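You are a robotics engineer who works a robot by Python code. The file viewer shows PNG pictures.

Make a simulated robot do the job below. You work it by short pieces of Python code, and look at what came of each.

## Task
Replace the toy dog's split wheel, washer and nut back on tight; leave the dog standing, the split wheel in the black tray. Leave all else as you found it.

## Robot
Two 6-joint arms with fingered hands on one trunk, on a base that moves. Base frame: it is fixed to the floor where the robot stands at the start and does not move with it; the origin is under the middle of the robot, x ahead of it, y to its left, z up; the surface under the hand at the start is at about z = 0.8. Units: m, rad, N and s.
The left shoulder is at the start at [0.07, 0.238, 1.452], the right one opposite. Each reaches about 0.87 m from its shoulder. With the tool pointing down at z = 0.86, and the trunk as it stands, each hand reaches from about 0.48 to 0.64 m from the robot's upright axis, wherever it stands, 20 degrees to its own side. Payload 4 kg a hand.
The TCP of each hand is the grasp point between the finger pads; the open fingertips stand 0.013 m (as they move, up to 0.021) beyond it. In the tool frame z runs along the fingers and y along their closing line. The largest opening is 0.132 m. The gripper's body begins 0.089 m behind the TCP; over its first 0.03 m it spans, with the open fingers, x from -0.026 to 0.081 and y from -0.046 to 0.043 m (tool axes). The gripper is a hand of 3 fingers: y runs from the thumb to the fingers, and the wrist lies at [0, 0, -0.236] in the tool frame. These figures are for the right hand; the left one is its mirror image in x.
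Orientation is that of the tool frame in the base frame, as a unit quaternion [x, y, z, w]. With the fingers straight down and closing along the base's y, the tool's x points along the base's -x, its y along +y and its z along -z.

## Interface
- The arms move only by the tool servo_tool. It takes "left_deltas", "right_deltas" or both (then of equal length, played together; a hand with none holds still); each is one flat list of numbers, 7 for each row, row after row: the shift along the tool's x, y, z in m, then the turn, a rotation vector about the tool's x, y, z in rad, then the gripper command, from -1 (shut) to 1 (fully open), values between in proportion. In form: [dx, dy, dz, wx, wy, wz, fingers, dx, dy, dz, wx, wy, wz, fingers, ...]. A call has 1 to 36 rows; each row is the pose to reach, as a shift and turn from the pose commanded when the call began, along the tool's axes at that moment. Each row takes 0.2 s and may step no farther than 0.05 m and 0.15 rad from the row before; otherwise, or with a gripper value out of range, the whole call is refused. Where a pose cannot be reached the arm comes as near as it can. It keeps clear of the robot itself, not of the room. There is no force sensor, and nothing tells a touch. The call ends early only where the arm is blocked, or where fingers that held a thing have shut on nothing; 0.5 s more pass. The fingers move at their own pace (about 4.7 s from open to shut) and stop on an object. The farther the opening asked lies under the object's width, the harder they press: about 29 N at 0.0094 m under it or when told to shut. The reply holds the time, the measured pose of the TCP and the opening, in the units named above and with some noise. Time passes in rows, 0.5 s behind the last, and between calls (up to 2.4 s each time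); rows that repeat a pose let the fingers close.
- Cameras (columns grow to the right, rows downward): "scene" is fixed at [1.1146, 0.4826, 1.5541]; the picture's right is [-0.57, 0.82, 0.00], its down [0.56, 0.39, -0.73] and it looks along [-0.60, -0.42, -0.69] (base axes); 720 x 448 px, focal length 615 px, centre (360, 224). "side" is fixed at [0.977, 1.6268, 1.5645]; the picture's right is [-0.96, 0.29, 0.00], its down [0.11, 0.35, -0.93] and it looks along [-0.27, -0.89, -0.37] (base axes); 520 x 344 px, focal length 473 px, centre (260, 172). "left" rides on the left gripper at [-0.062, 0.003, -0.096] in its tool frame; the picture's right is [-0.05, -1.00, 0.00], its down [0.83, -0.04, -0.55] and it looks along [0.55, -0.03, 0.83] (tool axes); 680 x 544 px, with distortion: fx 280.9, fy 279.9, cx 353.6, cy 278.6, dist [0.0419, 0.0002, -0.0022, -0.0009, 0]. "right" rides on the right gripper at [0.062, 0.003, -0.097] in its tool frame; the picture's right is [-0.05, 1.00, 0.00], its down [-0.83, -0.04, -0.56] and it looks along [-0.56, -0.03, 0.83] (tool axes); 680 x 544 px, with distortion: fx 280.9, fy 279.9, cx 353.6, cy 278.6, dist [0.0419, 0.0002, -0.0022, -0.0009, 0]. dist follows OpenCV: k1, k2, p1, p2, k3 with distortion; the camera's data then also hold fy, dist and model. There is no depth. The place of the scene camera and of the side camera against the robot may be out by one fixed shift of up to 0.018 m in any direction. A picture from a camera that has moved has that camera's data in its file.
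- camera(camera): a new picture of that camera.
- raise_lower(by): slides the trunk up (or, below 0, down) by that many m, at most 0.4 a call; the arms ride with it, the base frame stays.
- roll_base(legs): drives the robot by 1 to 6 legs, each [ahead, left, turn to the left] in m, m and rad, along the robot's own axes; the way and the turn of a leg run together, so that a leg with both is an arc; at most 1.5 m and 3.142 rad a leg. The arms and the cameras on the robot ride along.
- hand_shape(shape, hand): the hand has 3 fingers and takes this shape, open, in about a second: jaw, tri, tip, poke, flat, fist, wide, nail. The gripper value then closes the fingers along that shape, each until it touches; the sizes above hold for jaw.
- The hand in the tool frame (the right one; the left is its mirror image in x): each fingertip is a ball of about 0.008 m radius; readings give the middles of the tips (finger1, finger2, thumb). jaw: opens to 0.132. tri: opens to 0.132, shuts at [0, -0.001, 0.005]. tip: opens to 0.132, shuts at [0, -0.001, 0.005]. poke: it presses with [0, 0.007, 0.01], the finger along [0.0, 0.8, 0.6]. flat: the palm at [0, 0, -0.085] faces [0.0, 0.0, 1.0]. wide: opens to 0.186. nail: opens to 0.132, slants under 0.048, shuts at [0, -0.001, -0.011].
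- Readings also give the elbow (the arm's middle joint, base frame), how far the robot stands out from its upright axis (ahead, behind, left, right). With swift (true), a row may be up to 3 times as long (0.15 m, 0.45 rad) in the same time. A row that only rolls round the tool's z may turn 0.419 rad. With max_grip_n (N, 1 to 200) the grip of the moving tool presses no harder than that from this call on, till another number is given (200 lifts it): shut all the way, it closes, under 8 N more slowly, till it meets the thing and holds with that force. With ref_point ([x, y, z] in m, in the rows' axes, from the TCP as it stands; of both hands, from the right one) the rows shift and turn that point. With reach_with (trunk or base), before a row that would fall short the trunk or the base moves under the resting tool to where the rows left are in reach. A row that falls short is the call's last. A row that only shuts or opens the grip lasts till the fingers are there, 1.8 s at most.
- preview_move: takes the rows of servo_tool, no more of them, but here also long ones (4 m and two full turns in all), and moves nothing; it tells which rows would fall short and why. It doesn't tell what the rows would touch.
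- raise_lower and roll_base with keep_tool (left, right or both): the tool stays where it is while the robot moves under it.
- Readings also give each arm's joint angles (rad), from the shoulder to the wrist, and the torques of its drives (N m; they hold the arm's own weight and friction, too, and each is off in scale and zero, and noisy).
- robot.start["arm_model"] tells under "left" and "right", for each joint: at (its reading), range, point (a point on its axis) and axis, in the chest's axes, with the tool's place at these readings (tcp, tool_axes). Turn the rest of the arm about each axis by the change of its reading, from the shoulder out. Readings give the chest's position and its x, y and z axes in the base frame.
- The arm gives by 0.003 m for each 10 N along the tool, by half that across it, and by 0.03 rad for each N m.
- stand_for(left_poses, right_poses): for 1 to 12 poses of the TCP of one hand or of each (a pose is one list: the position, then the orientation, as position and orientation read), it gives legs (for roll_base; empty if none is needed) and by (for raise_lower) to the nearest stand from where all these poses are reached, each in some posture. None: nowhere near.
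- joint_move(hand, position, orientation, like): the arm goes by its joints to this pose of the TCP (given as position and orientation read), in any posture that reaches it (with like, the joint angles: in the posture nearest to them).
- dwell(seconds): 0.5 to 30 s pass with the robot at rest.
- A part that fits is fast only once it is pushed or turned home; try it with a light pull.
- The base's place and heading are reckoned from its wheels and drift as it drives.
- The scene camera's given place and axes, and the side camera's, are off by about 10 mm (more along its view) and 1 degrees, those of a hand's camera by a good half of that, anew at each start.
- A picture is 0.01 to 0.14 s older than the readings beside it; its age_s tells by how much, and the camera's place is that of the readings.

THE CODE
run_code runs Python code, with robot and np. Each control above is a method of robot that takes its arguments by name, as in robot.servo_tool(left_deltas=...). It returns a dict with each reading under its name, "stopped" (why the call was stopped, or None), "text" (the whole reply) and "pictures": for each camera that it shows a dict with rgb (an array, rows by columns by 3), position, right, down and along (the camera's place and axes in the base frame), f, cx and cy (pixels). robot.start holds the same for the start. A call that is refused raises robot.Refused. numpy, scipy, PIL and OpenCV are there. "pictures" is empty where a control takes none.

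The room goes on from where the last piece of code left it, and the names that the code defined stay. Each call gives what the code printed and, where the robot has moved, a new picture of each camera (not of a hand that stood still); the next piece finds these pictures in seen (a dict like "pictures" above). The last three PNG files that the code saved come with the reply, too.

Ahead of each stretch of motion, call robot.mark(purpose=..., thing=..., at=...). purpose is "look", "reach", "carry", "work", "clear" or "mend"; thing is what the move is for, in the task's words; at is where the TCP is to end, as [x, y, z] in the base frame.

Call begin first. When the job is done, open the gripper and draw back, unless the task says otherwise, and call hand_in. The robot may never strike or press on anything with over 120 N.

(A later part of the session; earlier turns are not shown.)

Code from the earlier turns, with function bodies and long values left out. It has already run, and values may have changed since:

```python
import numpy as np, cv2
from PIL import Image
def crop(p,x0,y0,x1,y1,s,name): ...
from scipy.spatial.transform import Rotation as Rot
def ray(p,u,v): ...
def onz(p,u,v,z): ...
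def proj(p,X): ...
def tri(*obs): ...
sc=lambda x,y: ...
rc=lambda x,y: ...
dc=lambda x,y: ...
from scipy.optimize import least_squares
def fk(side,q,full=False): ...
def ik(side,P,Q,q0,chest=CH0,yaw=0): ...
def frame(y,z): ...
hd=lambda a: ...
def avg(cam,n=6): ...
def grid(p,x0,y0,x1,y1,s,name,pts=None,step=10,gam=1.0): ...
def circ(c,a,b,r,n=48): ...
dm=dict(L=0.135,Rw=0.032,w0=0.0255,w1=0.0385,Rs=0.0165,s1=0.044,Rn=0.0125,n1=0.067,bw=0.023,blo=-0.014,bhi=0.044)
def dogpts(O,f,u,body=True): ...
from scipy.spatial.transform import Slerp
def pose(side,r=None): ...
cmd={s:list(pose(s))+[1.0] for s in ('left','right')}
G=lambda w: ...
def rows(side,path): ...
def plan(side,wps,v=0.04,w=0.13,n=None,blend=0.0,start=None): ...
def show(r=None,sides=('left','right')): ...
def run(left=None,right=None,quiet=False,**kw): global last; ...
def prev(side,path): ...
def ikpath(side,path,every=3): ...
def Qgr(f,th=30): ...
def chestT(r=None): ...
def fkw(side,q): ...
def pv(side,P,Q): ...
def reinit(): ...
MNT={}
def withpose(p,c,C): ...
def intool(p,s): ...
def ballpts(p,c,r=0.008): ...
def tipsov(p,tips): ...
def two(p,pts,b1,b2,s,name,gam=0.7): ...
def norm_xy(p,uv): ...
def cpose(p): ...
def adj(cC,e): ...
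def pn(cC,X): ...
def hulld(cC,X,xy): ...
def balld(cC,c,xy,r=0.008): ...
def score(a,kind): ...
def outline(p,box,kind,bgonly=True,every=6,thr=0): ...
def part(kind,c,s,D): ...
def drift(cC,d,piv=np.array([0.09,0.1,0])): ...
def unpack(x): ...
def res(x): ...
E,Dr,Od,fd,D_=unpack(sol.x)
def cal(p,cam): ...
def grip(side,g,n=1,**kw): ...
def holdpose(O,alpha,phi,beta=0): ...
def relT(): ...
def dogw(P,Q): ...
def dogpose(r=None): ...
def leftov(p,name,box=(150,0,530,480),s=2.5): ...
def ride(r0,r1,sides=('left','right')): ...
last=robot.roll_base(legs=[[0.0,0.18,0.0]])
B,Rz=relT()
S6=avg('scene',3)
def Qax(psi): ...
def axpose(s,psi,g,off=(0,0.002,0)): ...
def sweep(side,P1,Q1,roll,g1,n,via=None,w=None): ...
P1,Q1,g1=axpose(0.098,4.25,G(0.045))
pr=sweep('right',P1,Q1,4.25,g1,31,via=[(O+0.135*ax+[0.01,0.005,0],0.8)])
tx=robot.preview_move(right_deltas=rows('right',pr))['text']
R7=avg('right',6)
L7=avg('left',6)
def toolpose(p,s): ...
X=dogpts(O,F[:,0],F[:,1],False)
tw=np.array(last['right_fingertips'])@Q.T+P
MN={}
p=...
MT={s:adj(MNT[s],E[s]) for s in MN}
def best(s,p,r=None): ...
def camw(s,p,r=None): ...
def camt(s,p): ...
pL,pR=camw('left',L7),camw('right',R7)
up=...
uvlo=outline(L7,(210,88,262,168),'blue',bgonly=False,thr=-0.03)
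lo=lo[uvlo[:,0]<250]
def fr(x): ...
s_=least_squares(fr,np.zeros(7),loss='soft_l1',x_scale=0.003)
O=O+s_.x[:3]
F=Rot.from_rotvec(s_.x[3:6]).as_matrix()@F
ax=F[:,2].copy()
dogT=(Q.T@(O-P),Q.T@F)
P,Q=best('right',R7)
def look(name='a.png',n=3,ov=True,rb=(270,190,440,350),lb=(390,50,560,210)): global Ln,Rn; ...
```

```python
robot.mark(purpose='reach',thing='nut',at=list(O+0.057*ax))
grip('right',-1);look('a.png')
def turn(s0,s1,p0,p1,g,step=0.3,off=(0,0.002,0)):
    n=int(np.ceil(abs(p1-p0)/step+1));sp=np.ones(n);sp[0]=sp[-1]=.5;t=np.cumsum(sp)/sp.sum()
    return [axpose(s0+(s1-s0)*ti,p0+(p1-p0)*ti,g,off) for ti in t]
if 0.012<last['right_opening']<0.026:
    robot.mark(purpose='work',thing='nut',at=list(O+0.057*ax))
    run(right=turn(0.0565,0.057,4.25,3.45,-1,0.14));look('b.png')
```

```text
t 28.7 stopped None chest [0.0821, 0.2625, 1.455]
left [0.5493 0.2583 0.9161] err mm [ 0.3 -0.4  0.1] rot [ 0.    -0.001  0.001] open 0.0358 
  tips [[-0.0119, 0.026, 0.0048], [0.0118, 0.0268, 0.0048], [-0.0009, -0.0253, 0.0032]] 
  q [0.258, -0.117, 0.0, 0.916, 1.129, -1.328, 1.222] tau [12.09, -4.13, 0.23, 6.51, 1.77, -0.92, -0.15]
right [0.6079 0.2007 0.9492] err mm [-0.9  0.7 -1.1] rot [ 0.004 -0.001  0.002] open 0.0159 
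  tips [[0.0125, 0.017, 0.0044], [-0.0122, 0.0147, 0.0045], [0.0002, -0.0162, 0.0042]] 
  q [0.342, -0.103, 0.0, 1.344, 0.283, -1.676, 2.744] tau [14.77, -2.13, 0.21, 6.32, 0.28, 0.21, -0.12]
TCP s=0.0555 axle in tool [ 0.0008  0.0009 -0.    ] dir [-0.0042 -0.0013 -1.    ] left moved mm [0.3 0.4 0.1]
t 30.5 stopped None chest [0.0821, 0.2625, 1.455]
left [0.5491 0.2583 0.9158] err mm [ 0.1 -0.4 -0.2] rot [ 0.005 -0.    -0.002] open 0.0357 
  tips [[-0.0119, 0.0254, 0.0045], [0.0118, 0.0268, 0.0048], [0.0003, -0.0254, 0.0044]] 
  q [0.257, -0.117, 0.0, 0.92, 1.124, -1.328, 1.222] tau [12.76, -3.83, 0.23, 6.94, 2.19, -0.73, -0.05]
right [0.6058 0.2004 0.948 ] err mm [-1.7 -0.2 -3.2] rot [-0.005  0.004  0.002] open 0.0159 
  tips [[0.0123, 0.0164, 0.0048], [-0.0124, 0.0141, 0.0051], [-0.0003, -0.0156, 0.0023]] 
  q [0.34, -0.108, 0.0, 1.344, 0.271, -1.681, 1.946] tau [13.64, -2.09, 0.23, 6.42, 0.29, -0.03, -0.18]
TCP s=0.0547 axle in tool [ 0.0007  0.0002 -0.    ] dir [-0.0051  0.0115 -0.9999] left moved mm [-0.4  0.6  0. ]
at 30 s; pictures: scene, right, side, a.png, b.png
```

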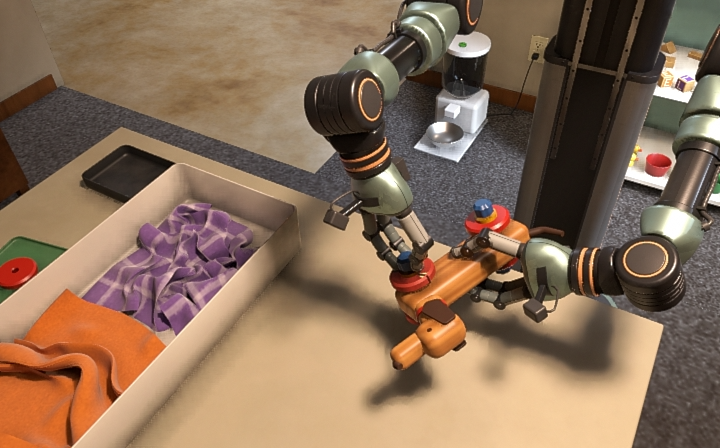

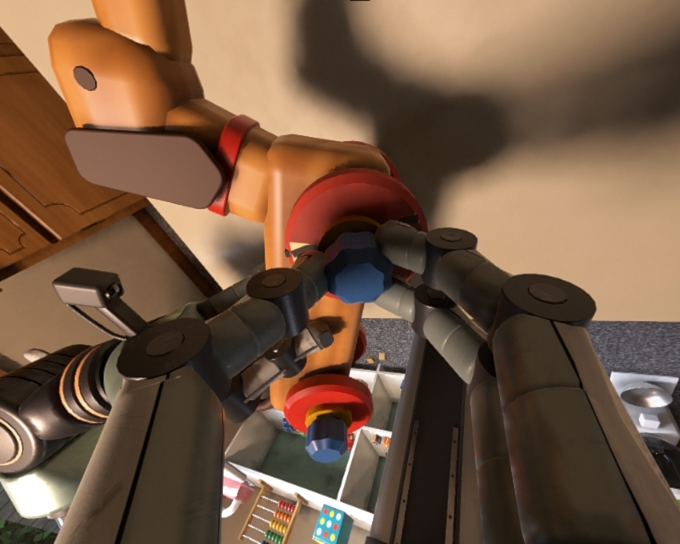

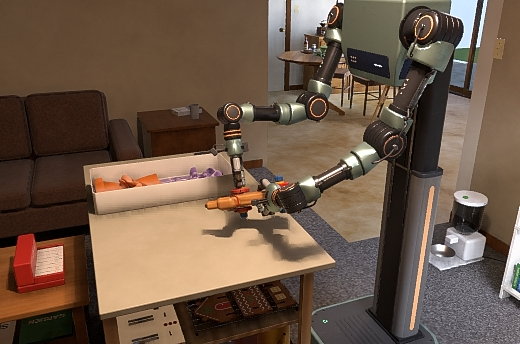

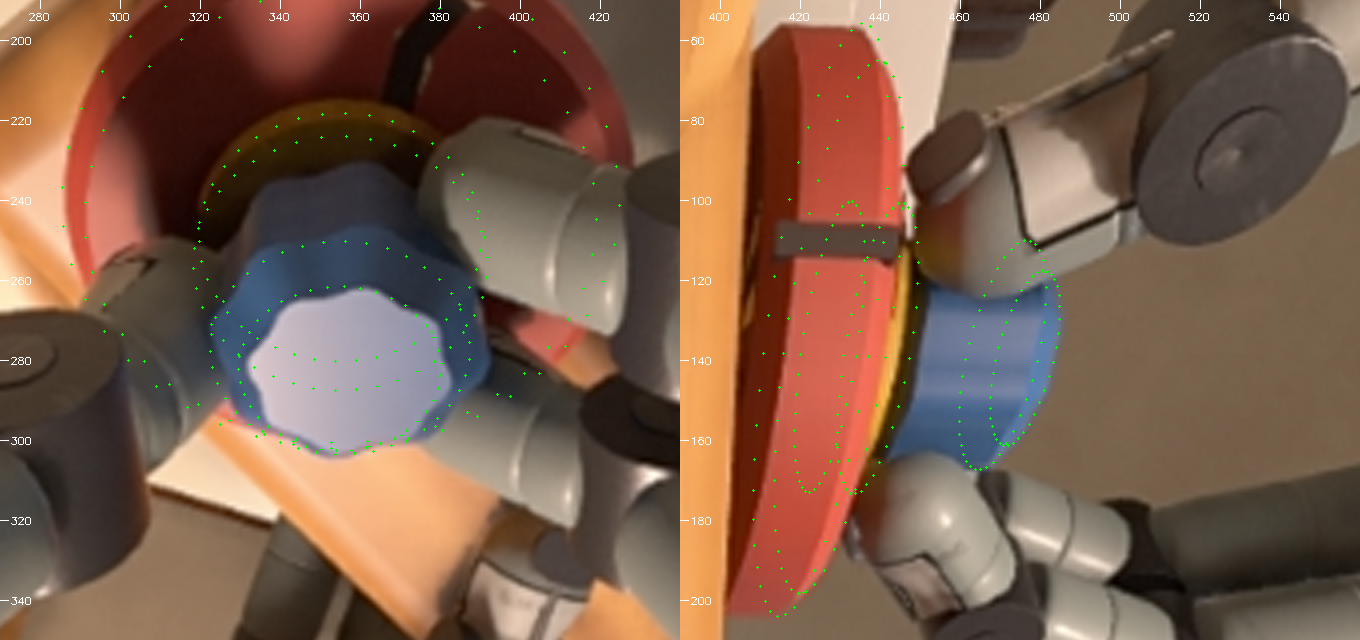

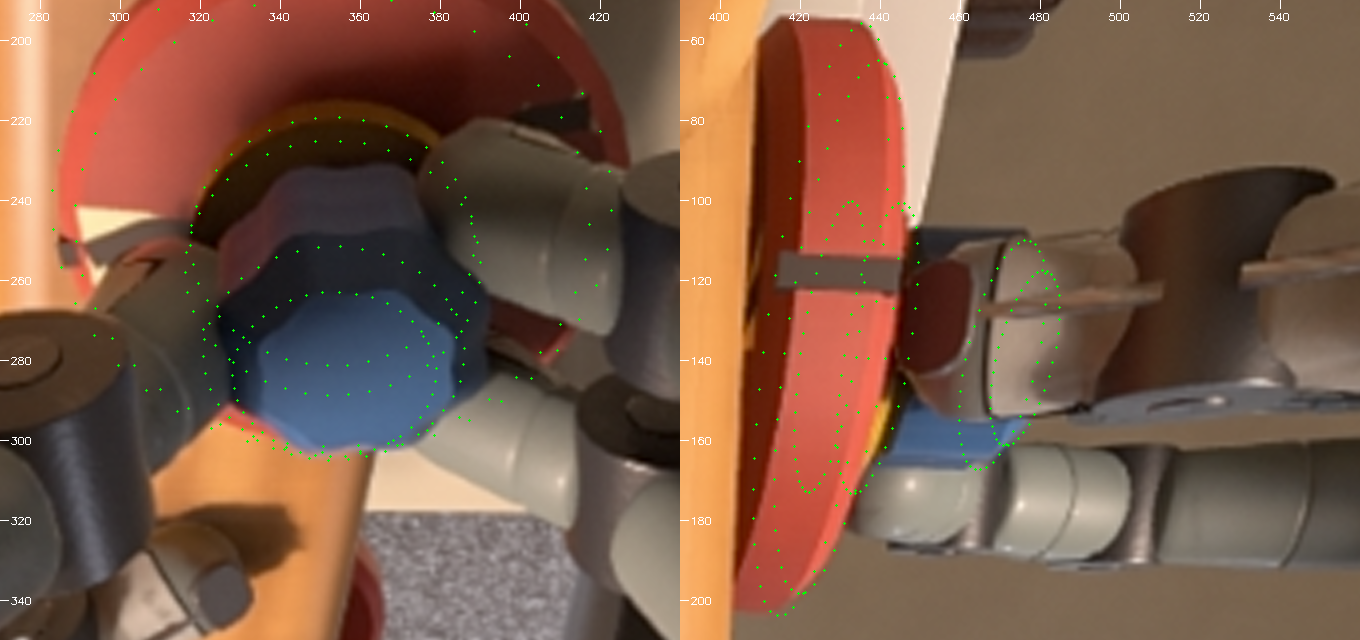

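```python
OFF=(0.0005,0.001,0)
pr=turn(0.0565,0.0585,3.45,-1.3,-1,0.3,OFF);prev('right',pr)
robot.mark(purpose='work',thing='nut',at=list(O+0.0585*ax))
try: run(right=pr)
except robot.Refused as e: print('refused',e)
look('a.png');leftov(Ln,'b.png')
```

```text
every row is in reach
right fingertips at the last pose, as now bent (base frame): [[0.59, 0.192, 0.943], [0.597, 0.214, 0.951], [0.624, 0.197, 0.946]]
t 34.2 stopped None chest [0.0821, 0.2625, 1.455]
left [0.549  0.2585 0.9163] err mm [ 0.  -0.2  0.3] rot [-0.005 -0.002 -0.006] open 0.0357 
  tips [[-0.0123, 0.0262, 0.0047], [0.0118, 0.0268, 0.0048], [0.0003, -0.0254, 0.0044]] 
  q [0.262, -0.115, 0.0, 0.908, 1.134, -1.332, 1.213] tau [12.85, -3.72, 0.25, 7.75, 2.16, -0.61, 0.03]
right [0.6087 0.1986 0.9519] err mm [ 0.5  0.  -0. ] rot [0.003 0.001 0.006] open 0.016 
  tips [[0.0123, 0.0164, 0.0048], [-0.0124, 0.0141, 0.0051], [-0.0003, -0.0156, 0.0023]] 
  q [0.342, -0.098, 0.0, 1.347, 0.288, -1.684, -2.808] tau [12.22, -0.7, 0.04, 5.89, 0.07, -0.11, -0.14]
TCP s=0.0572 axle in tool [-0.0003  0.0019  0.    ] dir [-0.0073  0.0073 -0.9999] left moved mm [-0.8  0.4  1.1]
at 34 s; pictures: scene, right, side, a.png, b.png
```

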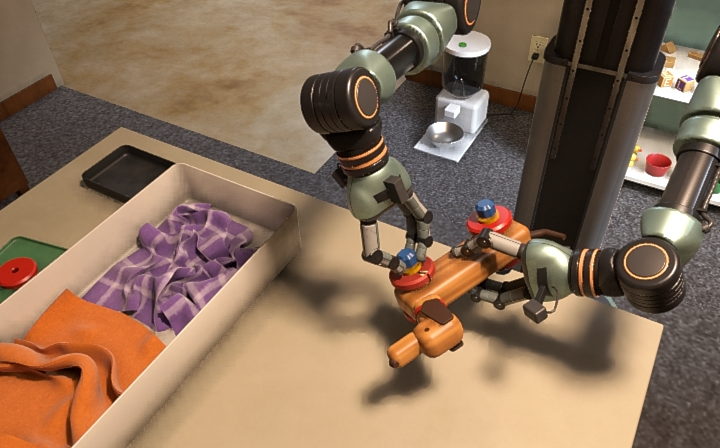

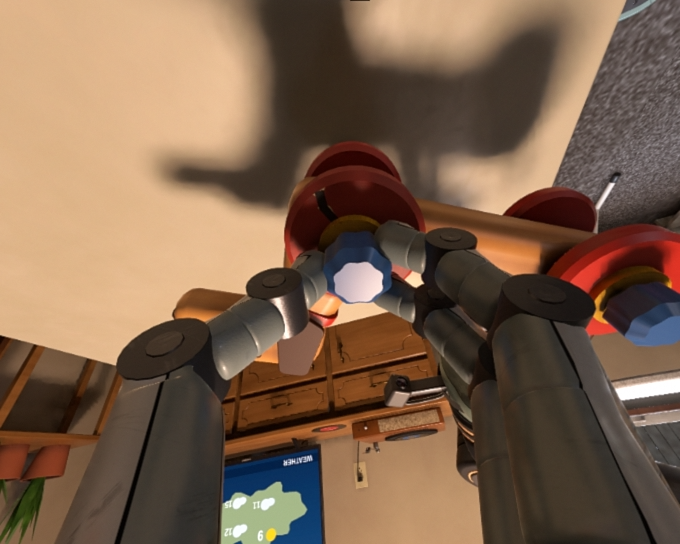

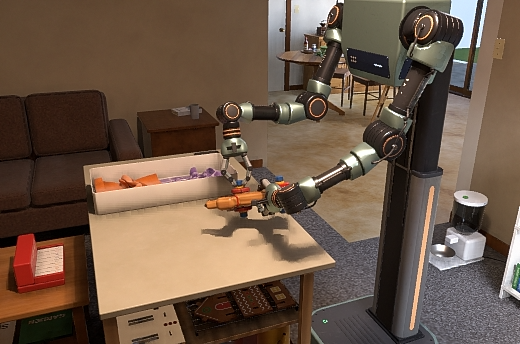

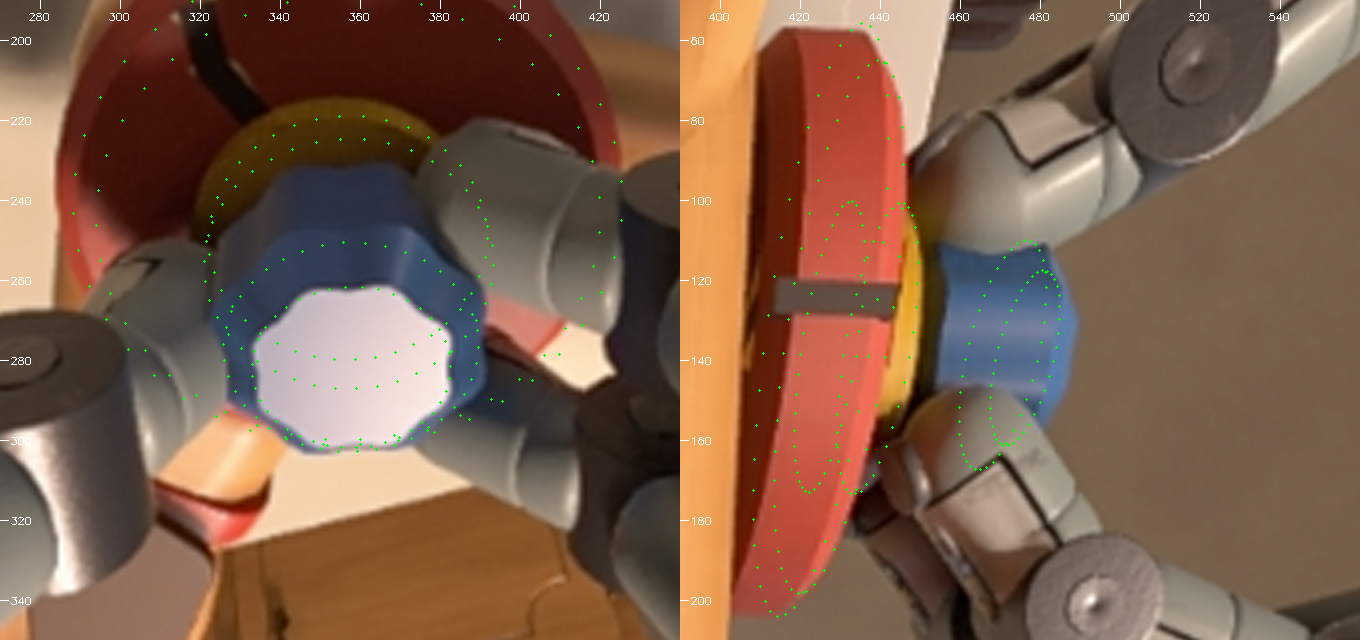

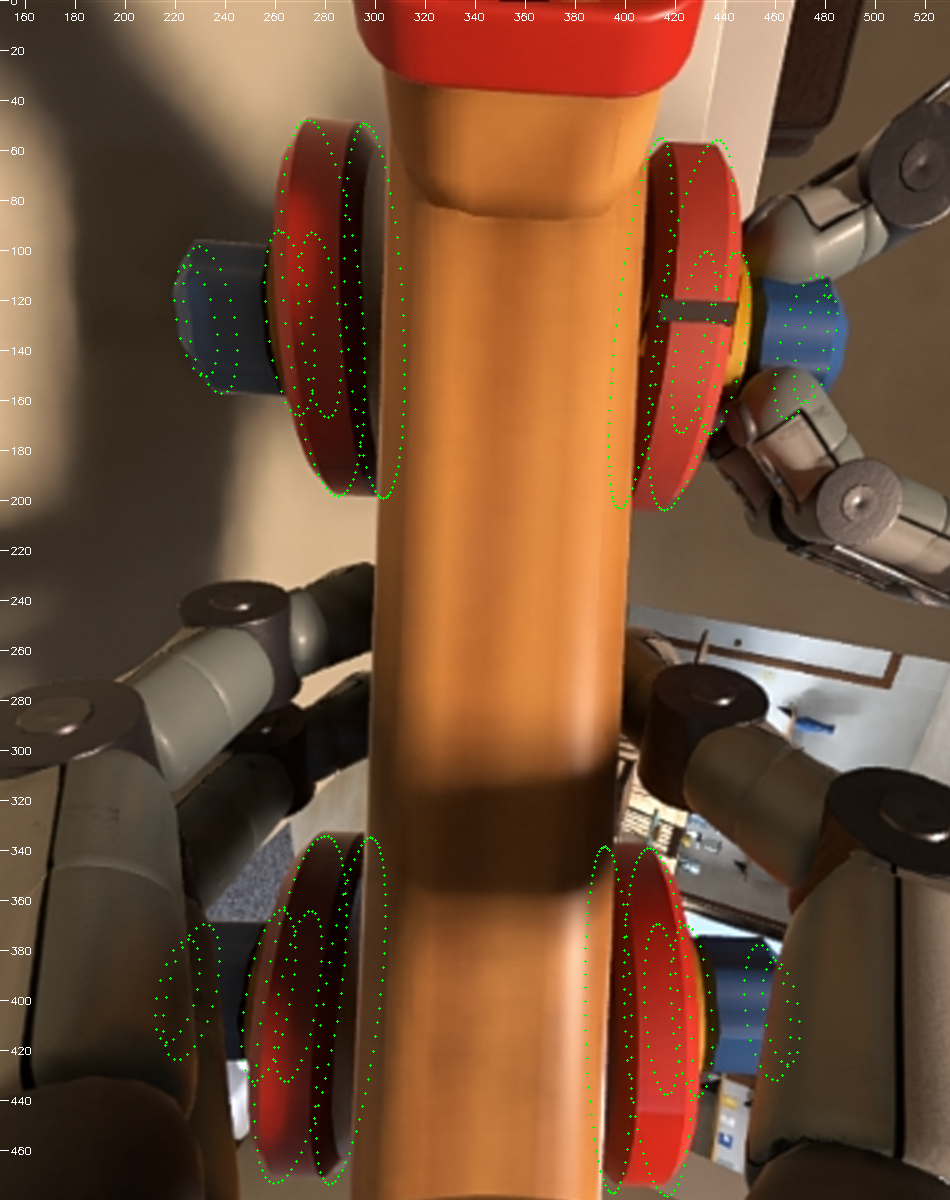

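```python
L8=avg('left',8);R8=avg('right',6)
def pair(pa,pb,box,s,name,gam=0.7,box2=None,ptsa=None,ptsb=None):
    grid(pa,*box,s,'t1.png',ptsa,gam=gam);grid(pb,*(box2 or box),s,'t2.png',ptsb,gam=gam)
    Image.fromarray(np.hstack([np.array(Image.open('t1.png')),np.array(Image.open('t2.png'))])).save(name)
    import os;os.remove('t1.png');os.remove('t2.png')
pair(L7,L8,(400,85,500,190),7,'a.png');pair(S6,avg('scene',6),(380,235,445,300),10,'b.png')
p=camw('left',L8);print(proj(p,[O+s*ax+0.0095*F[:,1] for s in (0.062,0.064,0.066)]))
```

```text
[[481.8508 128.6236]
 [486.1323 128.7086]
 [490.4191 128.7908]]
at 34 s; pictures: a.png, b.png
```

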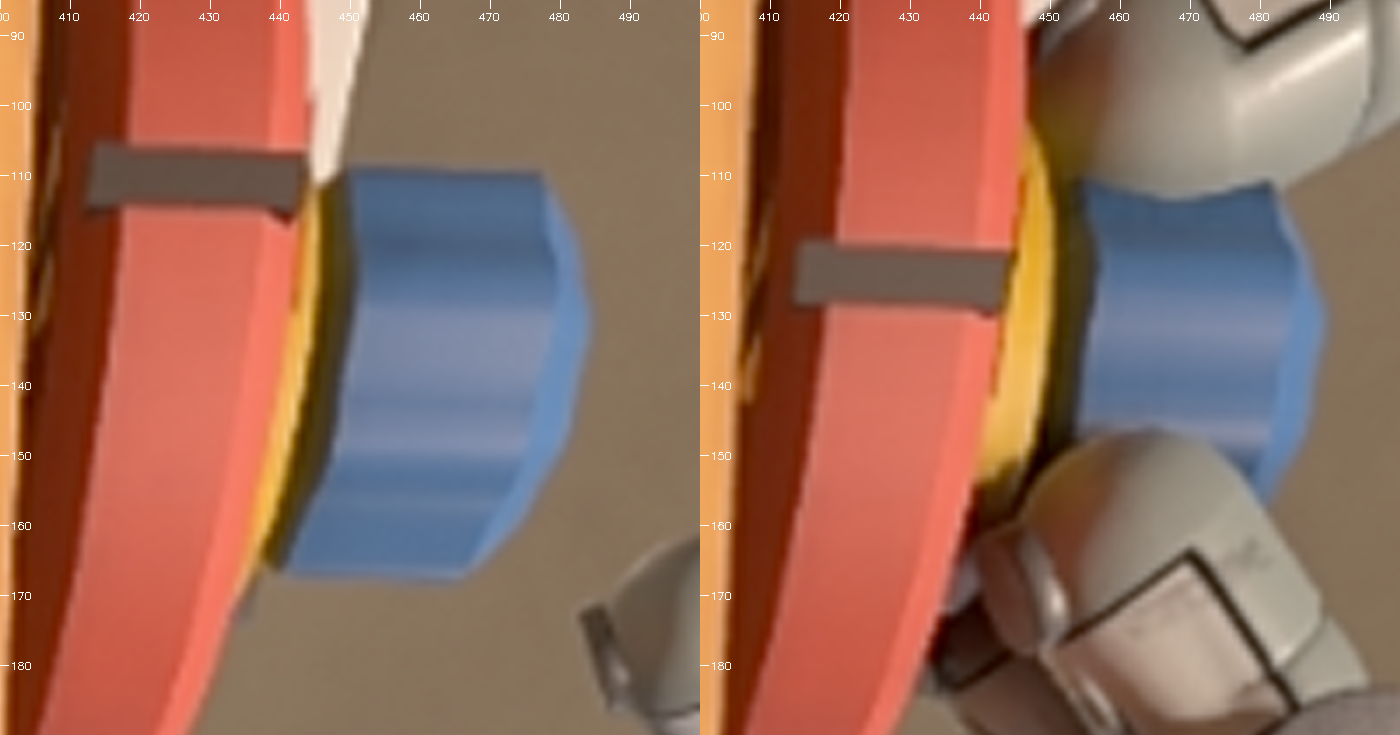

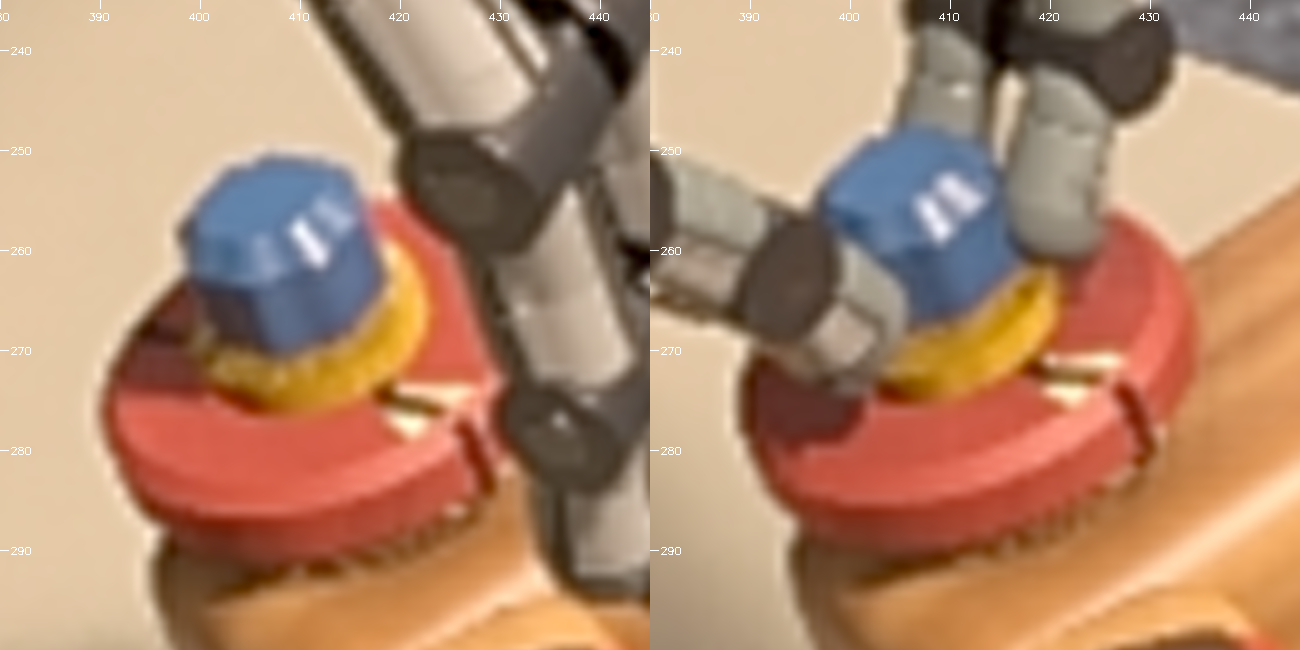

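```python
robot.mark(purpose='work',thing='nut',at=list(O+0.061*ax))
run(right=[axpose(0.061,-1.3,-1,OFF)]);look('a.png')
def nutrise(p):
    a=np.asarray(p['rgb'],float);out=[]
    for rows_,c0,c1,k in ((slice(127,134),470,540,'blue'),(slice(100,106),430,455,'red')):
        pr_=score(a[rows_,c0:c1],k).mean(0);g=np.maximum(-np.diff(pr_),0);i=g.argmax();w=g[max(i-2,0):i+3];out.append(c0+0.5+(w*np.arange(max(i-2,0),max(i-2,0)+len(w))).sum()/w.sum())
    return np.round(out,1)
print(nutrise(L7),nutrise(L8),nutrise(Ln))
```

```text
t 34.7 stopped None chest [0.0821, 0.2624, 1.455]
left [0.5492 0.2594 0.9179] err mm [0.2 0.7 1.9] rot [-0.005 -0.003 -0.005] open 0.0357 
  tips [[-0.0123, 0.0262, 0.0047], [0.0118, 0.0268, 0.0048], [0.0003, -0.0254, 0.0044]] 
  q [0.262, -0.115, 0.0, 0.908, 1.134, -1.333, 1.213] tau [12.63, -3.34, 0.25, 6.49, 1.86, -0.55, -0.02]
right [0.6088 0.1994 0.9534] err mm [ 0.5  1.7 -0.9] rot [ 0.003  0.002 -0.002] open 0.016 
  tips [[0.0123, 0.0164, 0.0048], [-0.0124, 0.0141, 0.0051], [-0.0003, -0.0156, 0.0023]] 
  q [0.342, -0.098, 0.0, 1.349, 0.288, -1.688, -2.803] tau [13.88, -0.99, 0.24, 5.94, -0.18, 0.05, -0.14]
TCP s=0.0574 axle in tool [-0.0002  0.0018  0.    ] dir [-0.0078  0.0093 -0.9999] left moved mm [-1.   1.1  2. ]
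[484.3 444.5] [489.3 447.4] [489.7 448.1]
at 35 s; pictures: scene, side, a.png
```

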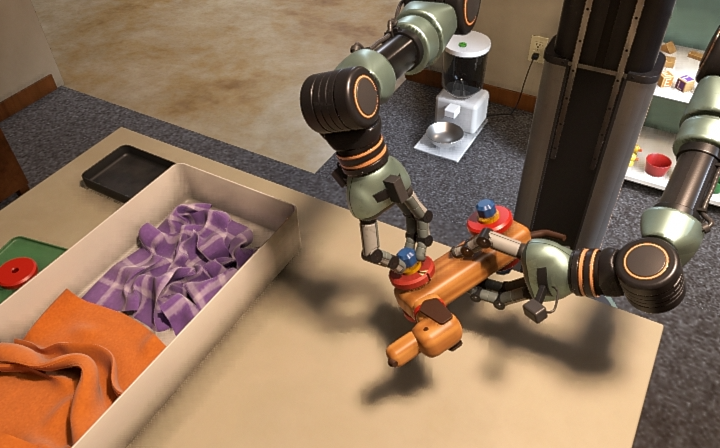

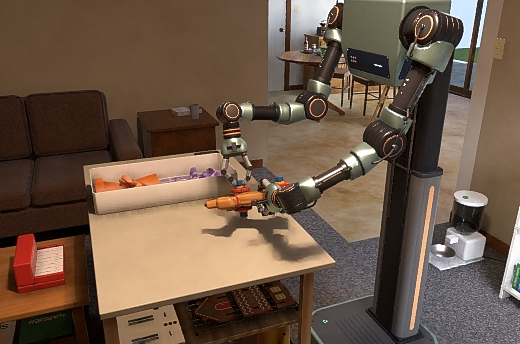

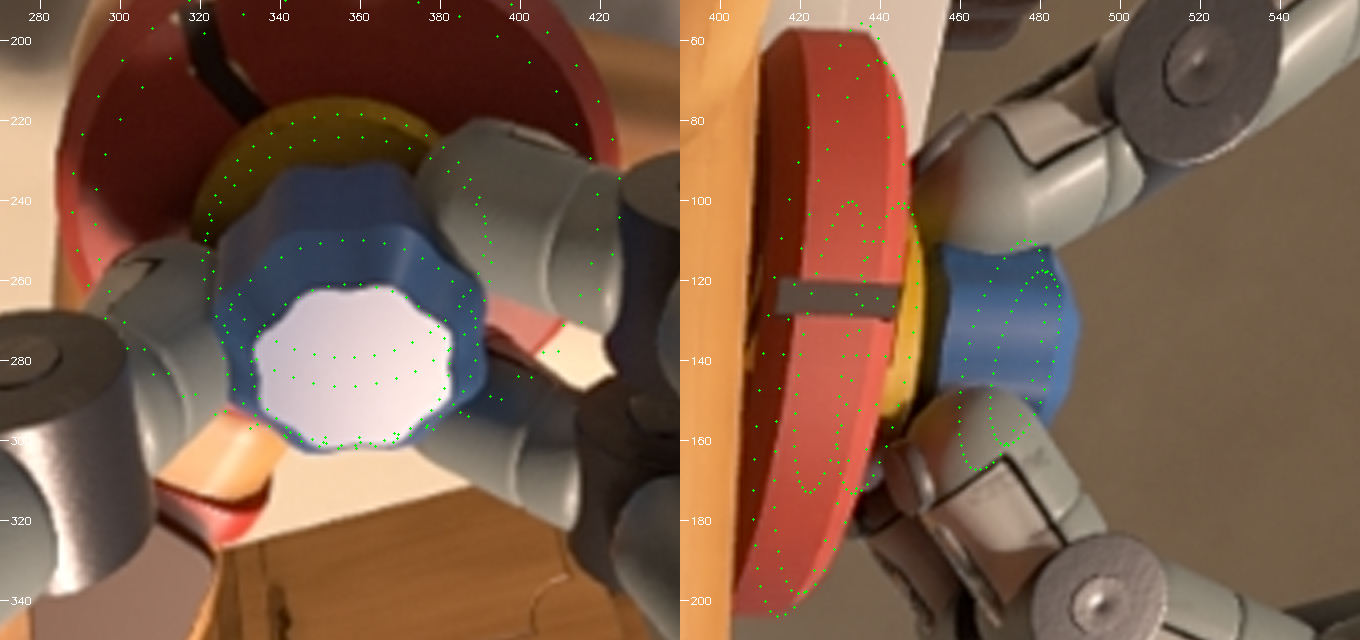

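```python
robot.mark(purpose='work',thing='nut',at=list(O+0.06*ax))
go=G(0.036)
pr=[axpose(0.061,-1.3,go,OFF)]+turn(0.061,0.0595,-1.3,4.3,go,0.39,OFF)
run(right=pr);look('a.png');print(nutrise(Ln));L9=Ln
```

```text
t 39.5 stopped None chest [0.0822, 0.2625, 1.455]
left [0.5492 0.2599 0.9174] err mm [0.2 1.2 1.4] rot [-0.004  0.002 -0.001] open 0.0357 
  tips [[-0.0123, 0.0262, 0.0047], [0.0118, 0.0268, 0.0048], [0.0003, -0.0254, 0.0044]] 
  q [0.26, -0.115, 0.0, 0.909, 1.133, -1.332, 1.22] tau [12.49, -3.99, 0.19, 7.09, 1.96, -0.63, -0.13]
right [0.6069 0.1982 0.9521] err mm [-0.9 -0.6 -1. ] rot [ 0.001 -0.001 -0.002] open 0.0345 
  tips [[0.0128, 0.0259, 0.0059], [-0.0117, 0.0261, 0.0054], [-0.0003, -0.0279, 0.0043]] 
  q [0.339, -0.101, 0.0, 1.354, 0.281, -1.684, 2.798] tau [13.59, -1.93, 0.08, 6.36, 0.25, -0.15, -0.09]
TCP s=0.0573 axle in tool [-0.0017 -0.0006  0.    ] dir [-0.0039 -0.004  -1.    ] left moved mm [-1.1  1.4  0.9]
[488.3 444. ]
at 40 s; pictures: scene, right, side, a.png
```

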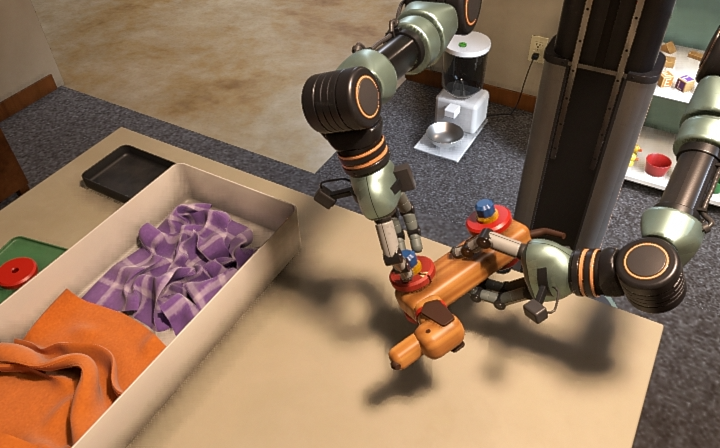

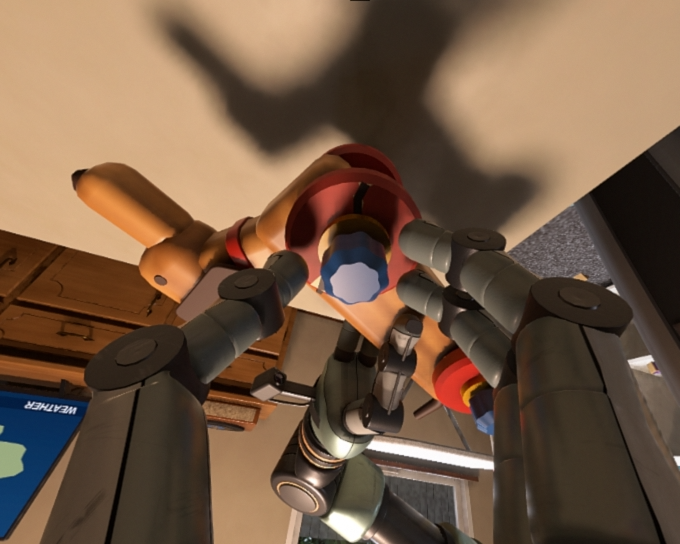

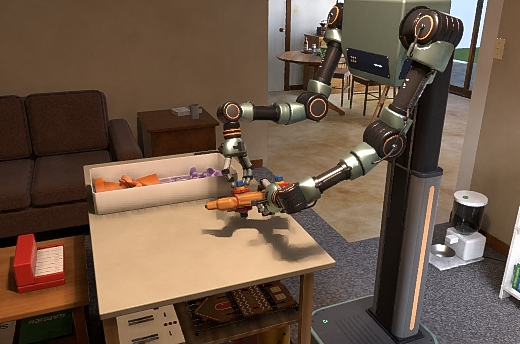

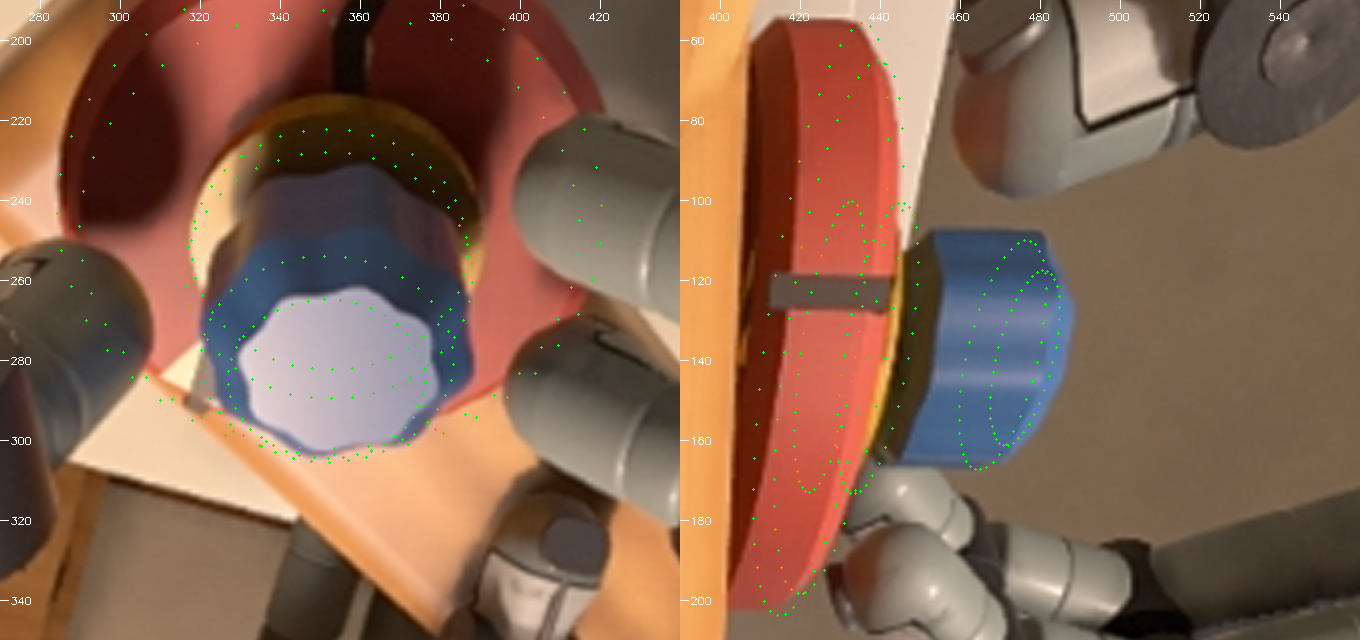

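```python
O=O+0.001*ax+Qax(4.3)@np.array([-0.0005,-0.001,0])
robot.mark(purpose='work',thing='nut',at=list(O+0.064*ax))
run(right=[axpose(0.0602,4.3,G(0.032),OFF),axpose(0.0602,4.3,-1,OFF)]);look('a.png')
run(right=turn(0.0602,0.0642,4.3,-1.35,-1,0.35,OFF));look('b.png');print(nutrise(Ln))
```

```text
t 41.3 stopped None chest [0.0821, 0.2625, 1.455]
left [0.5491 0.2598 0.9176] err mm [0.1 1.1 1.6] rot [-0.004  0.002 -0.001] open 0.0356 
  tips [[-0.0123, 0.0262, 0.0047], [0.0118, 0.0268, 0.0048], [0.0003, -0.0254, 0.0044]] 
  q [0.26, -0.115, 0.0, 0.909, 1.133, -1.333, 1.22] tau [12.51, -3.84, 0.25, 6.66, 1.83, -0.63, -0.14]
right [0.6072 0.2    0.9535] err mm [-1.3  1.  -1.5] rot [-0.001 -0.     0.001] open 0.0162 
  tips [[0.0113, 0.0162, 0.0048], [-0.0124, 0.0134, 0.0049], [0.0002, -0.0179, 0.0044]] 
  q [0.339, -0.101, 0.0, 1.358, 0.279, -1.688, 2.798] tau [13.96, -1.9, 0.09, 6.27, 0.29, -0.04, -0.12]
TCP s=0.0584 axle in tool [-0.0004  0.0005  0.    ] dir [-0.0036 -0.0014 -1.    ] left moved mm [-1.4  0.2  0.3]
t 45.4 stopped None chest [0.0821, 0.2624, 1.455]
left [0.5495 0.2592 0.918 ] err mm [0.5 0.5 2. ] rot [ 0.    -0.003 -0.002] open 0.0356 
  tips [[-0.0123, 0.0262, 0.0047], [0.0118, 0.0268, 0.0048], [0.0003, -0.0254, 0.0044]] 
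  q [0.258, -0.117, 0.0, 0.916, 1.129, -1.33, 1.218] tau [11.61, -2.85, 0.25, 6.18, 1.3, -0.42, -0.02]
right [0.6094 0.1962 0.9563] err mm [ 0.3 -0.8 -2.2] rot [-0.004  0.002 -0.002] open 0.016 
  tips [[0.0117, 0.0166, 0.0048], [-0.0124, 0.0134, 0.0049], [0.0, -0.0161, 0.0044]] 
  q [0.344, -0.098, 0.0, 1.361, 0.283, -1.7, -2.848] tau [14.73, -1.07, 0.02, 6.83, 0.09, -0.1, -0.09]
TCP s=0.0620 axle in tool [-0.0014  0.0011  0.    ] dir [ 0.0029  0.006  -1.    ] left moved mm [-0.5  0.8  0.5]
[494.5 446.1]
at 45 s; pictures: scene, right, side, a.png, b.png
```

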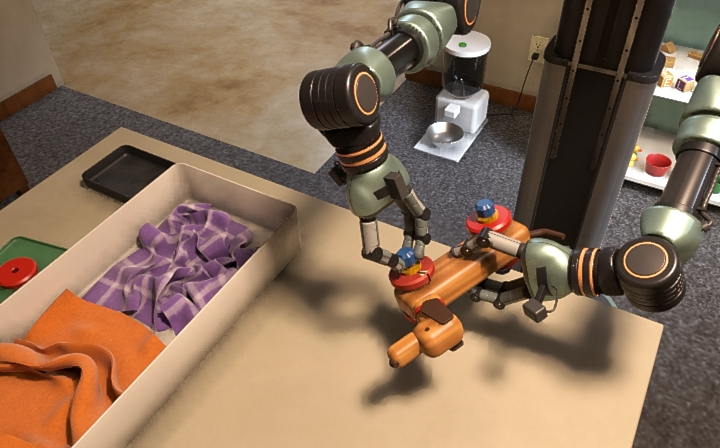

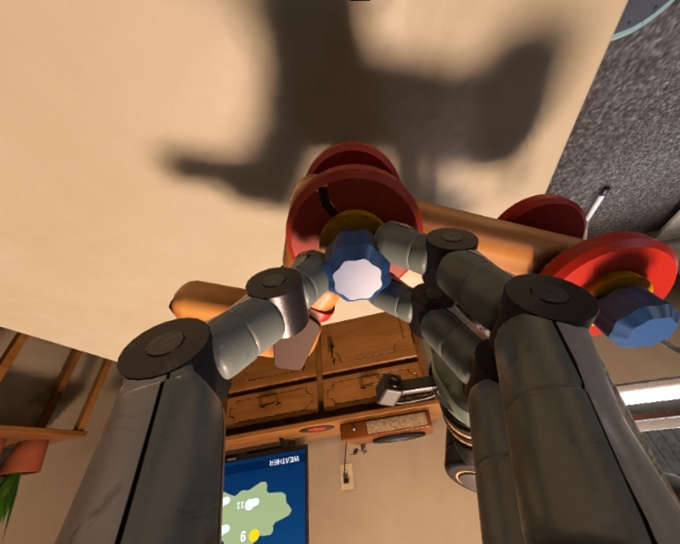

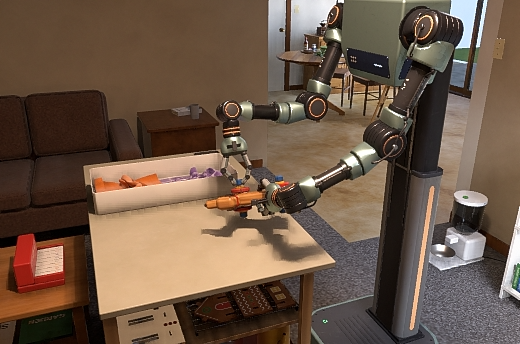

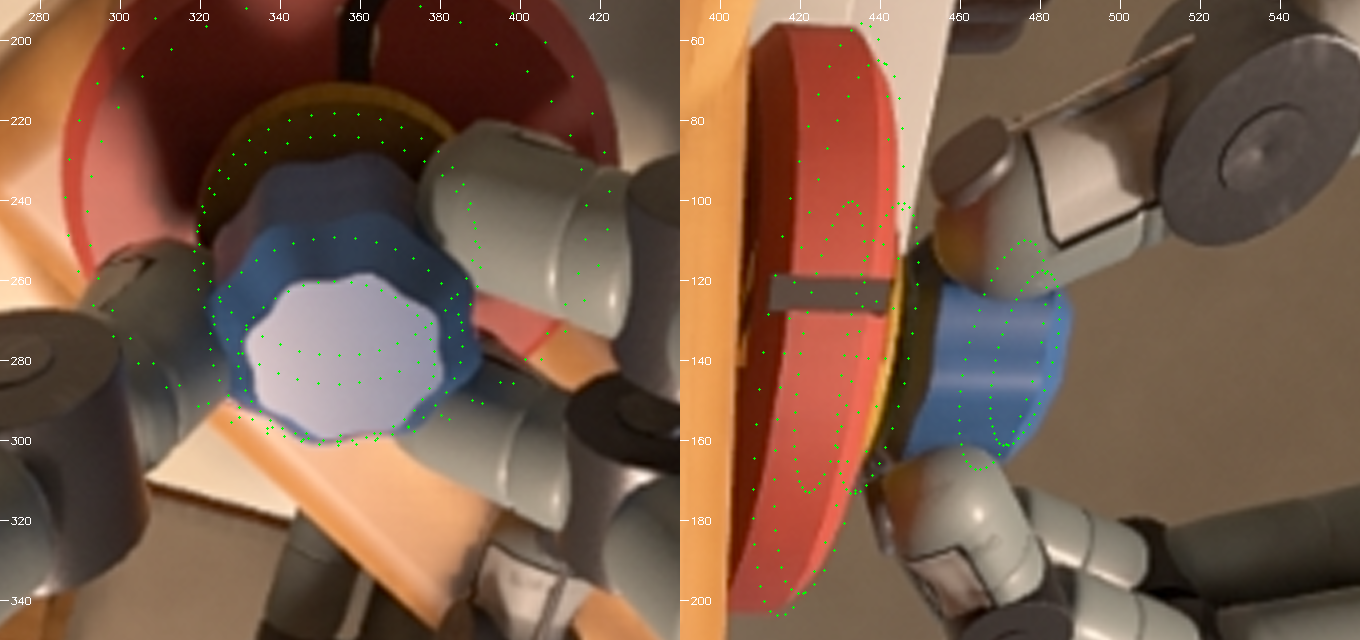

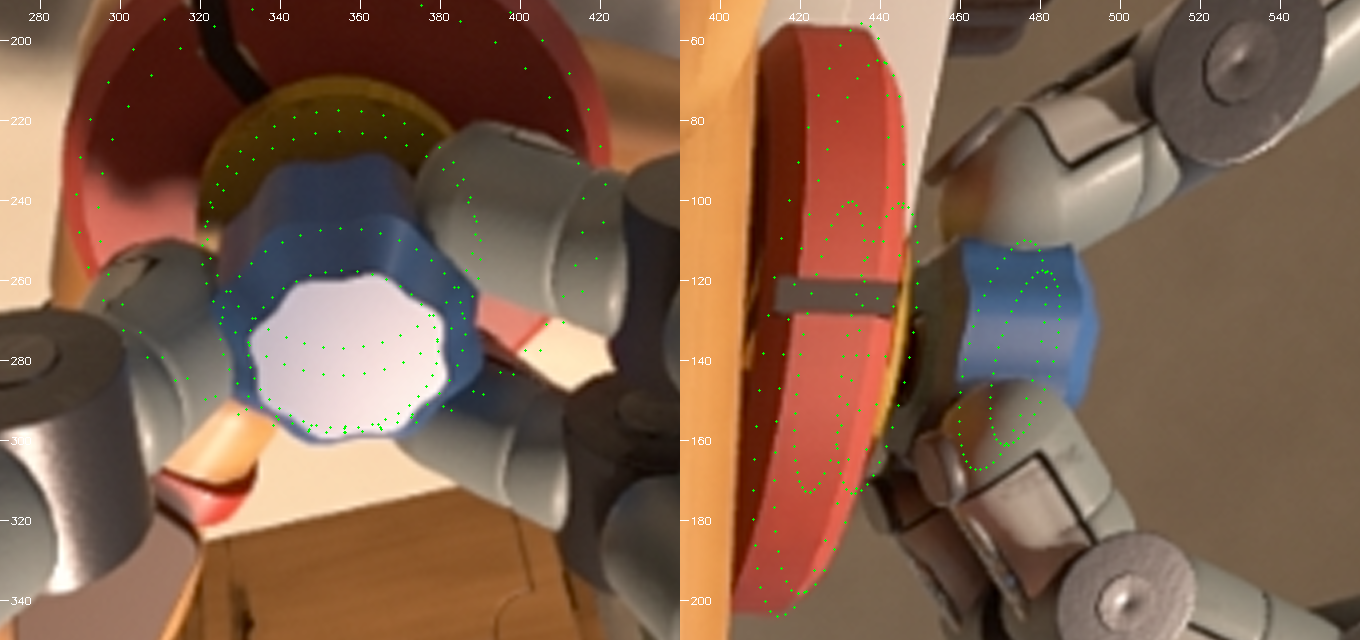

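```python
def unscrew(sprev,s0):
    robot.mark(purpose='work',thing='nut',at=list(O+(s0+0.004)*ax))
    run(right=[axpose(sprev,-1.35,go,OFF)]+turn(sprev,s0,-1.35,4.3,go,0.39,OFF),quiet=True);look('a.png');print('free standing',nutrise(Ln))
    run(right=[axpose(s0,4.3,-1,OFF)]+turn(s0,s0+0.004,4.3,-1.35,-1,0.35,OFF));look('b.png');print(nutrise(Ln))
unscrew(0.0642,0.0622)
```

```text
TCP s=0.0615 axle in tool [-0.0033  0.0023  0.    ] dir [-0.0034  0.0021 -1.    ] left moved mm [-1.8  0.7 -0.7]
free standing [492.6 443.4]
t 55.3 stopped None chest [0.0819, 0.2624, 1.455]
left [0.5488 0.2603 0.9176] err mm [-0.2  1.6  1.6] rot [ 0.001 -0.005 -0.004] open 0.0353 
  tips [[-0.0123, 0.0262, 0.0047], [0.0118, 0.0268, 0.0048], [0.0003, -0.0254, 0.0044]] 
  q [0.257, -0.117, 0.0, 0.916, 1.131, -1.33, 1.215] tau [12.01, -3.06, 0.24, 6.05, 1.29, -0.37, 0.04]
right [0.6084 0.1957 0.9573] err mm [-0.8 -0.6 -3.1] rot [-0.002 -0.002 -0.002] open 0.0171 
  tips [[0.013, 0.0158, 0.0048], [-0.0121, 0.0144, 0.0048], [0.0, -0.016, 0.0033]] 
  q [0.342, -0.094, 0.0, 1.37, 0.286, -1.702, -2.848] tau [13.88, -1.32, 0.13, 7.16, 0.14, -0.15, -0.15]
TCP s=0.0635 axle in tool [-0.0019  0.0022  0.    ] dir [-0.0003  0.0042 -1.    ] left moved mm [-1.8  0.5  0.3]
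[499.4 446.1]
at 55 s; pictures: scene, side, a.png, b.png
```

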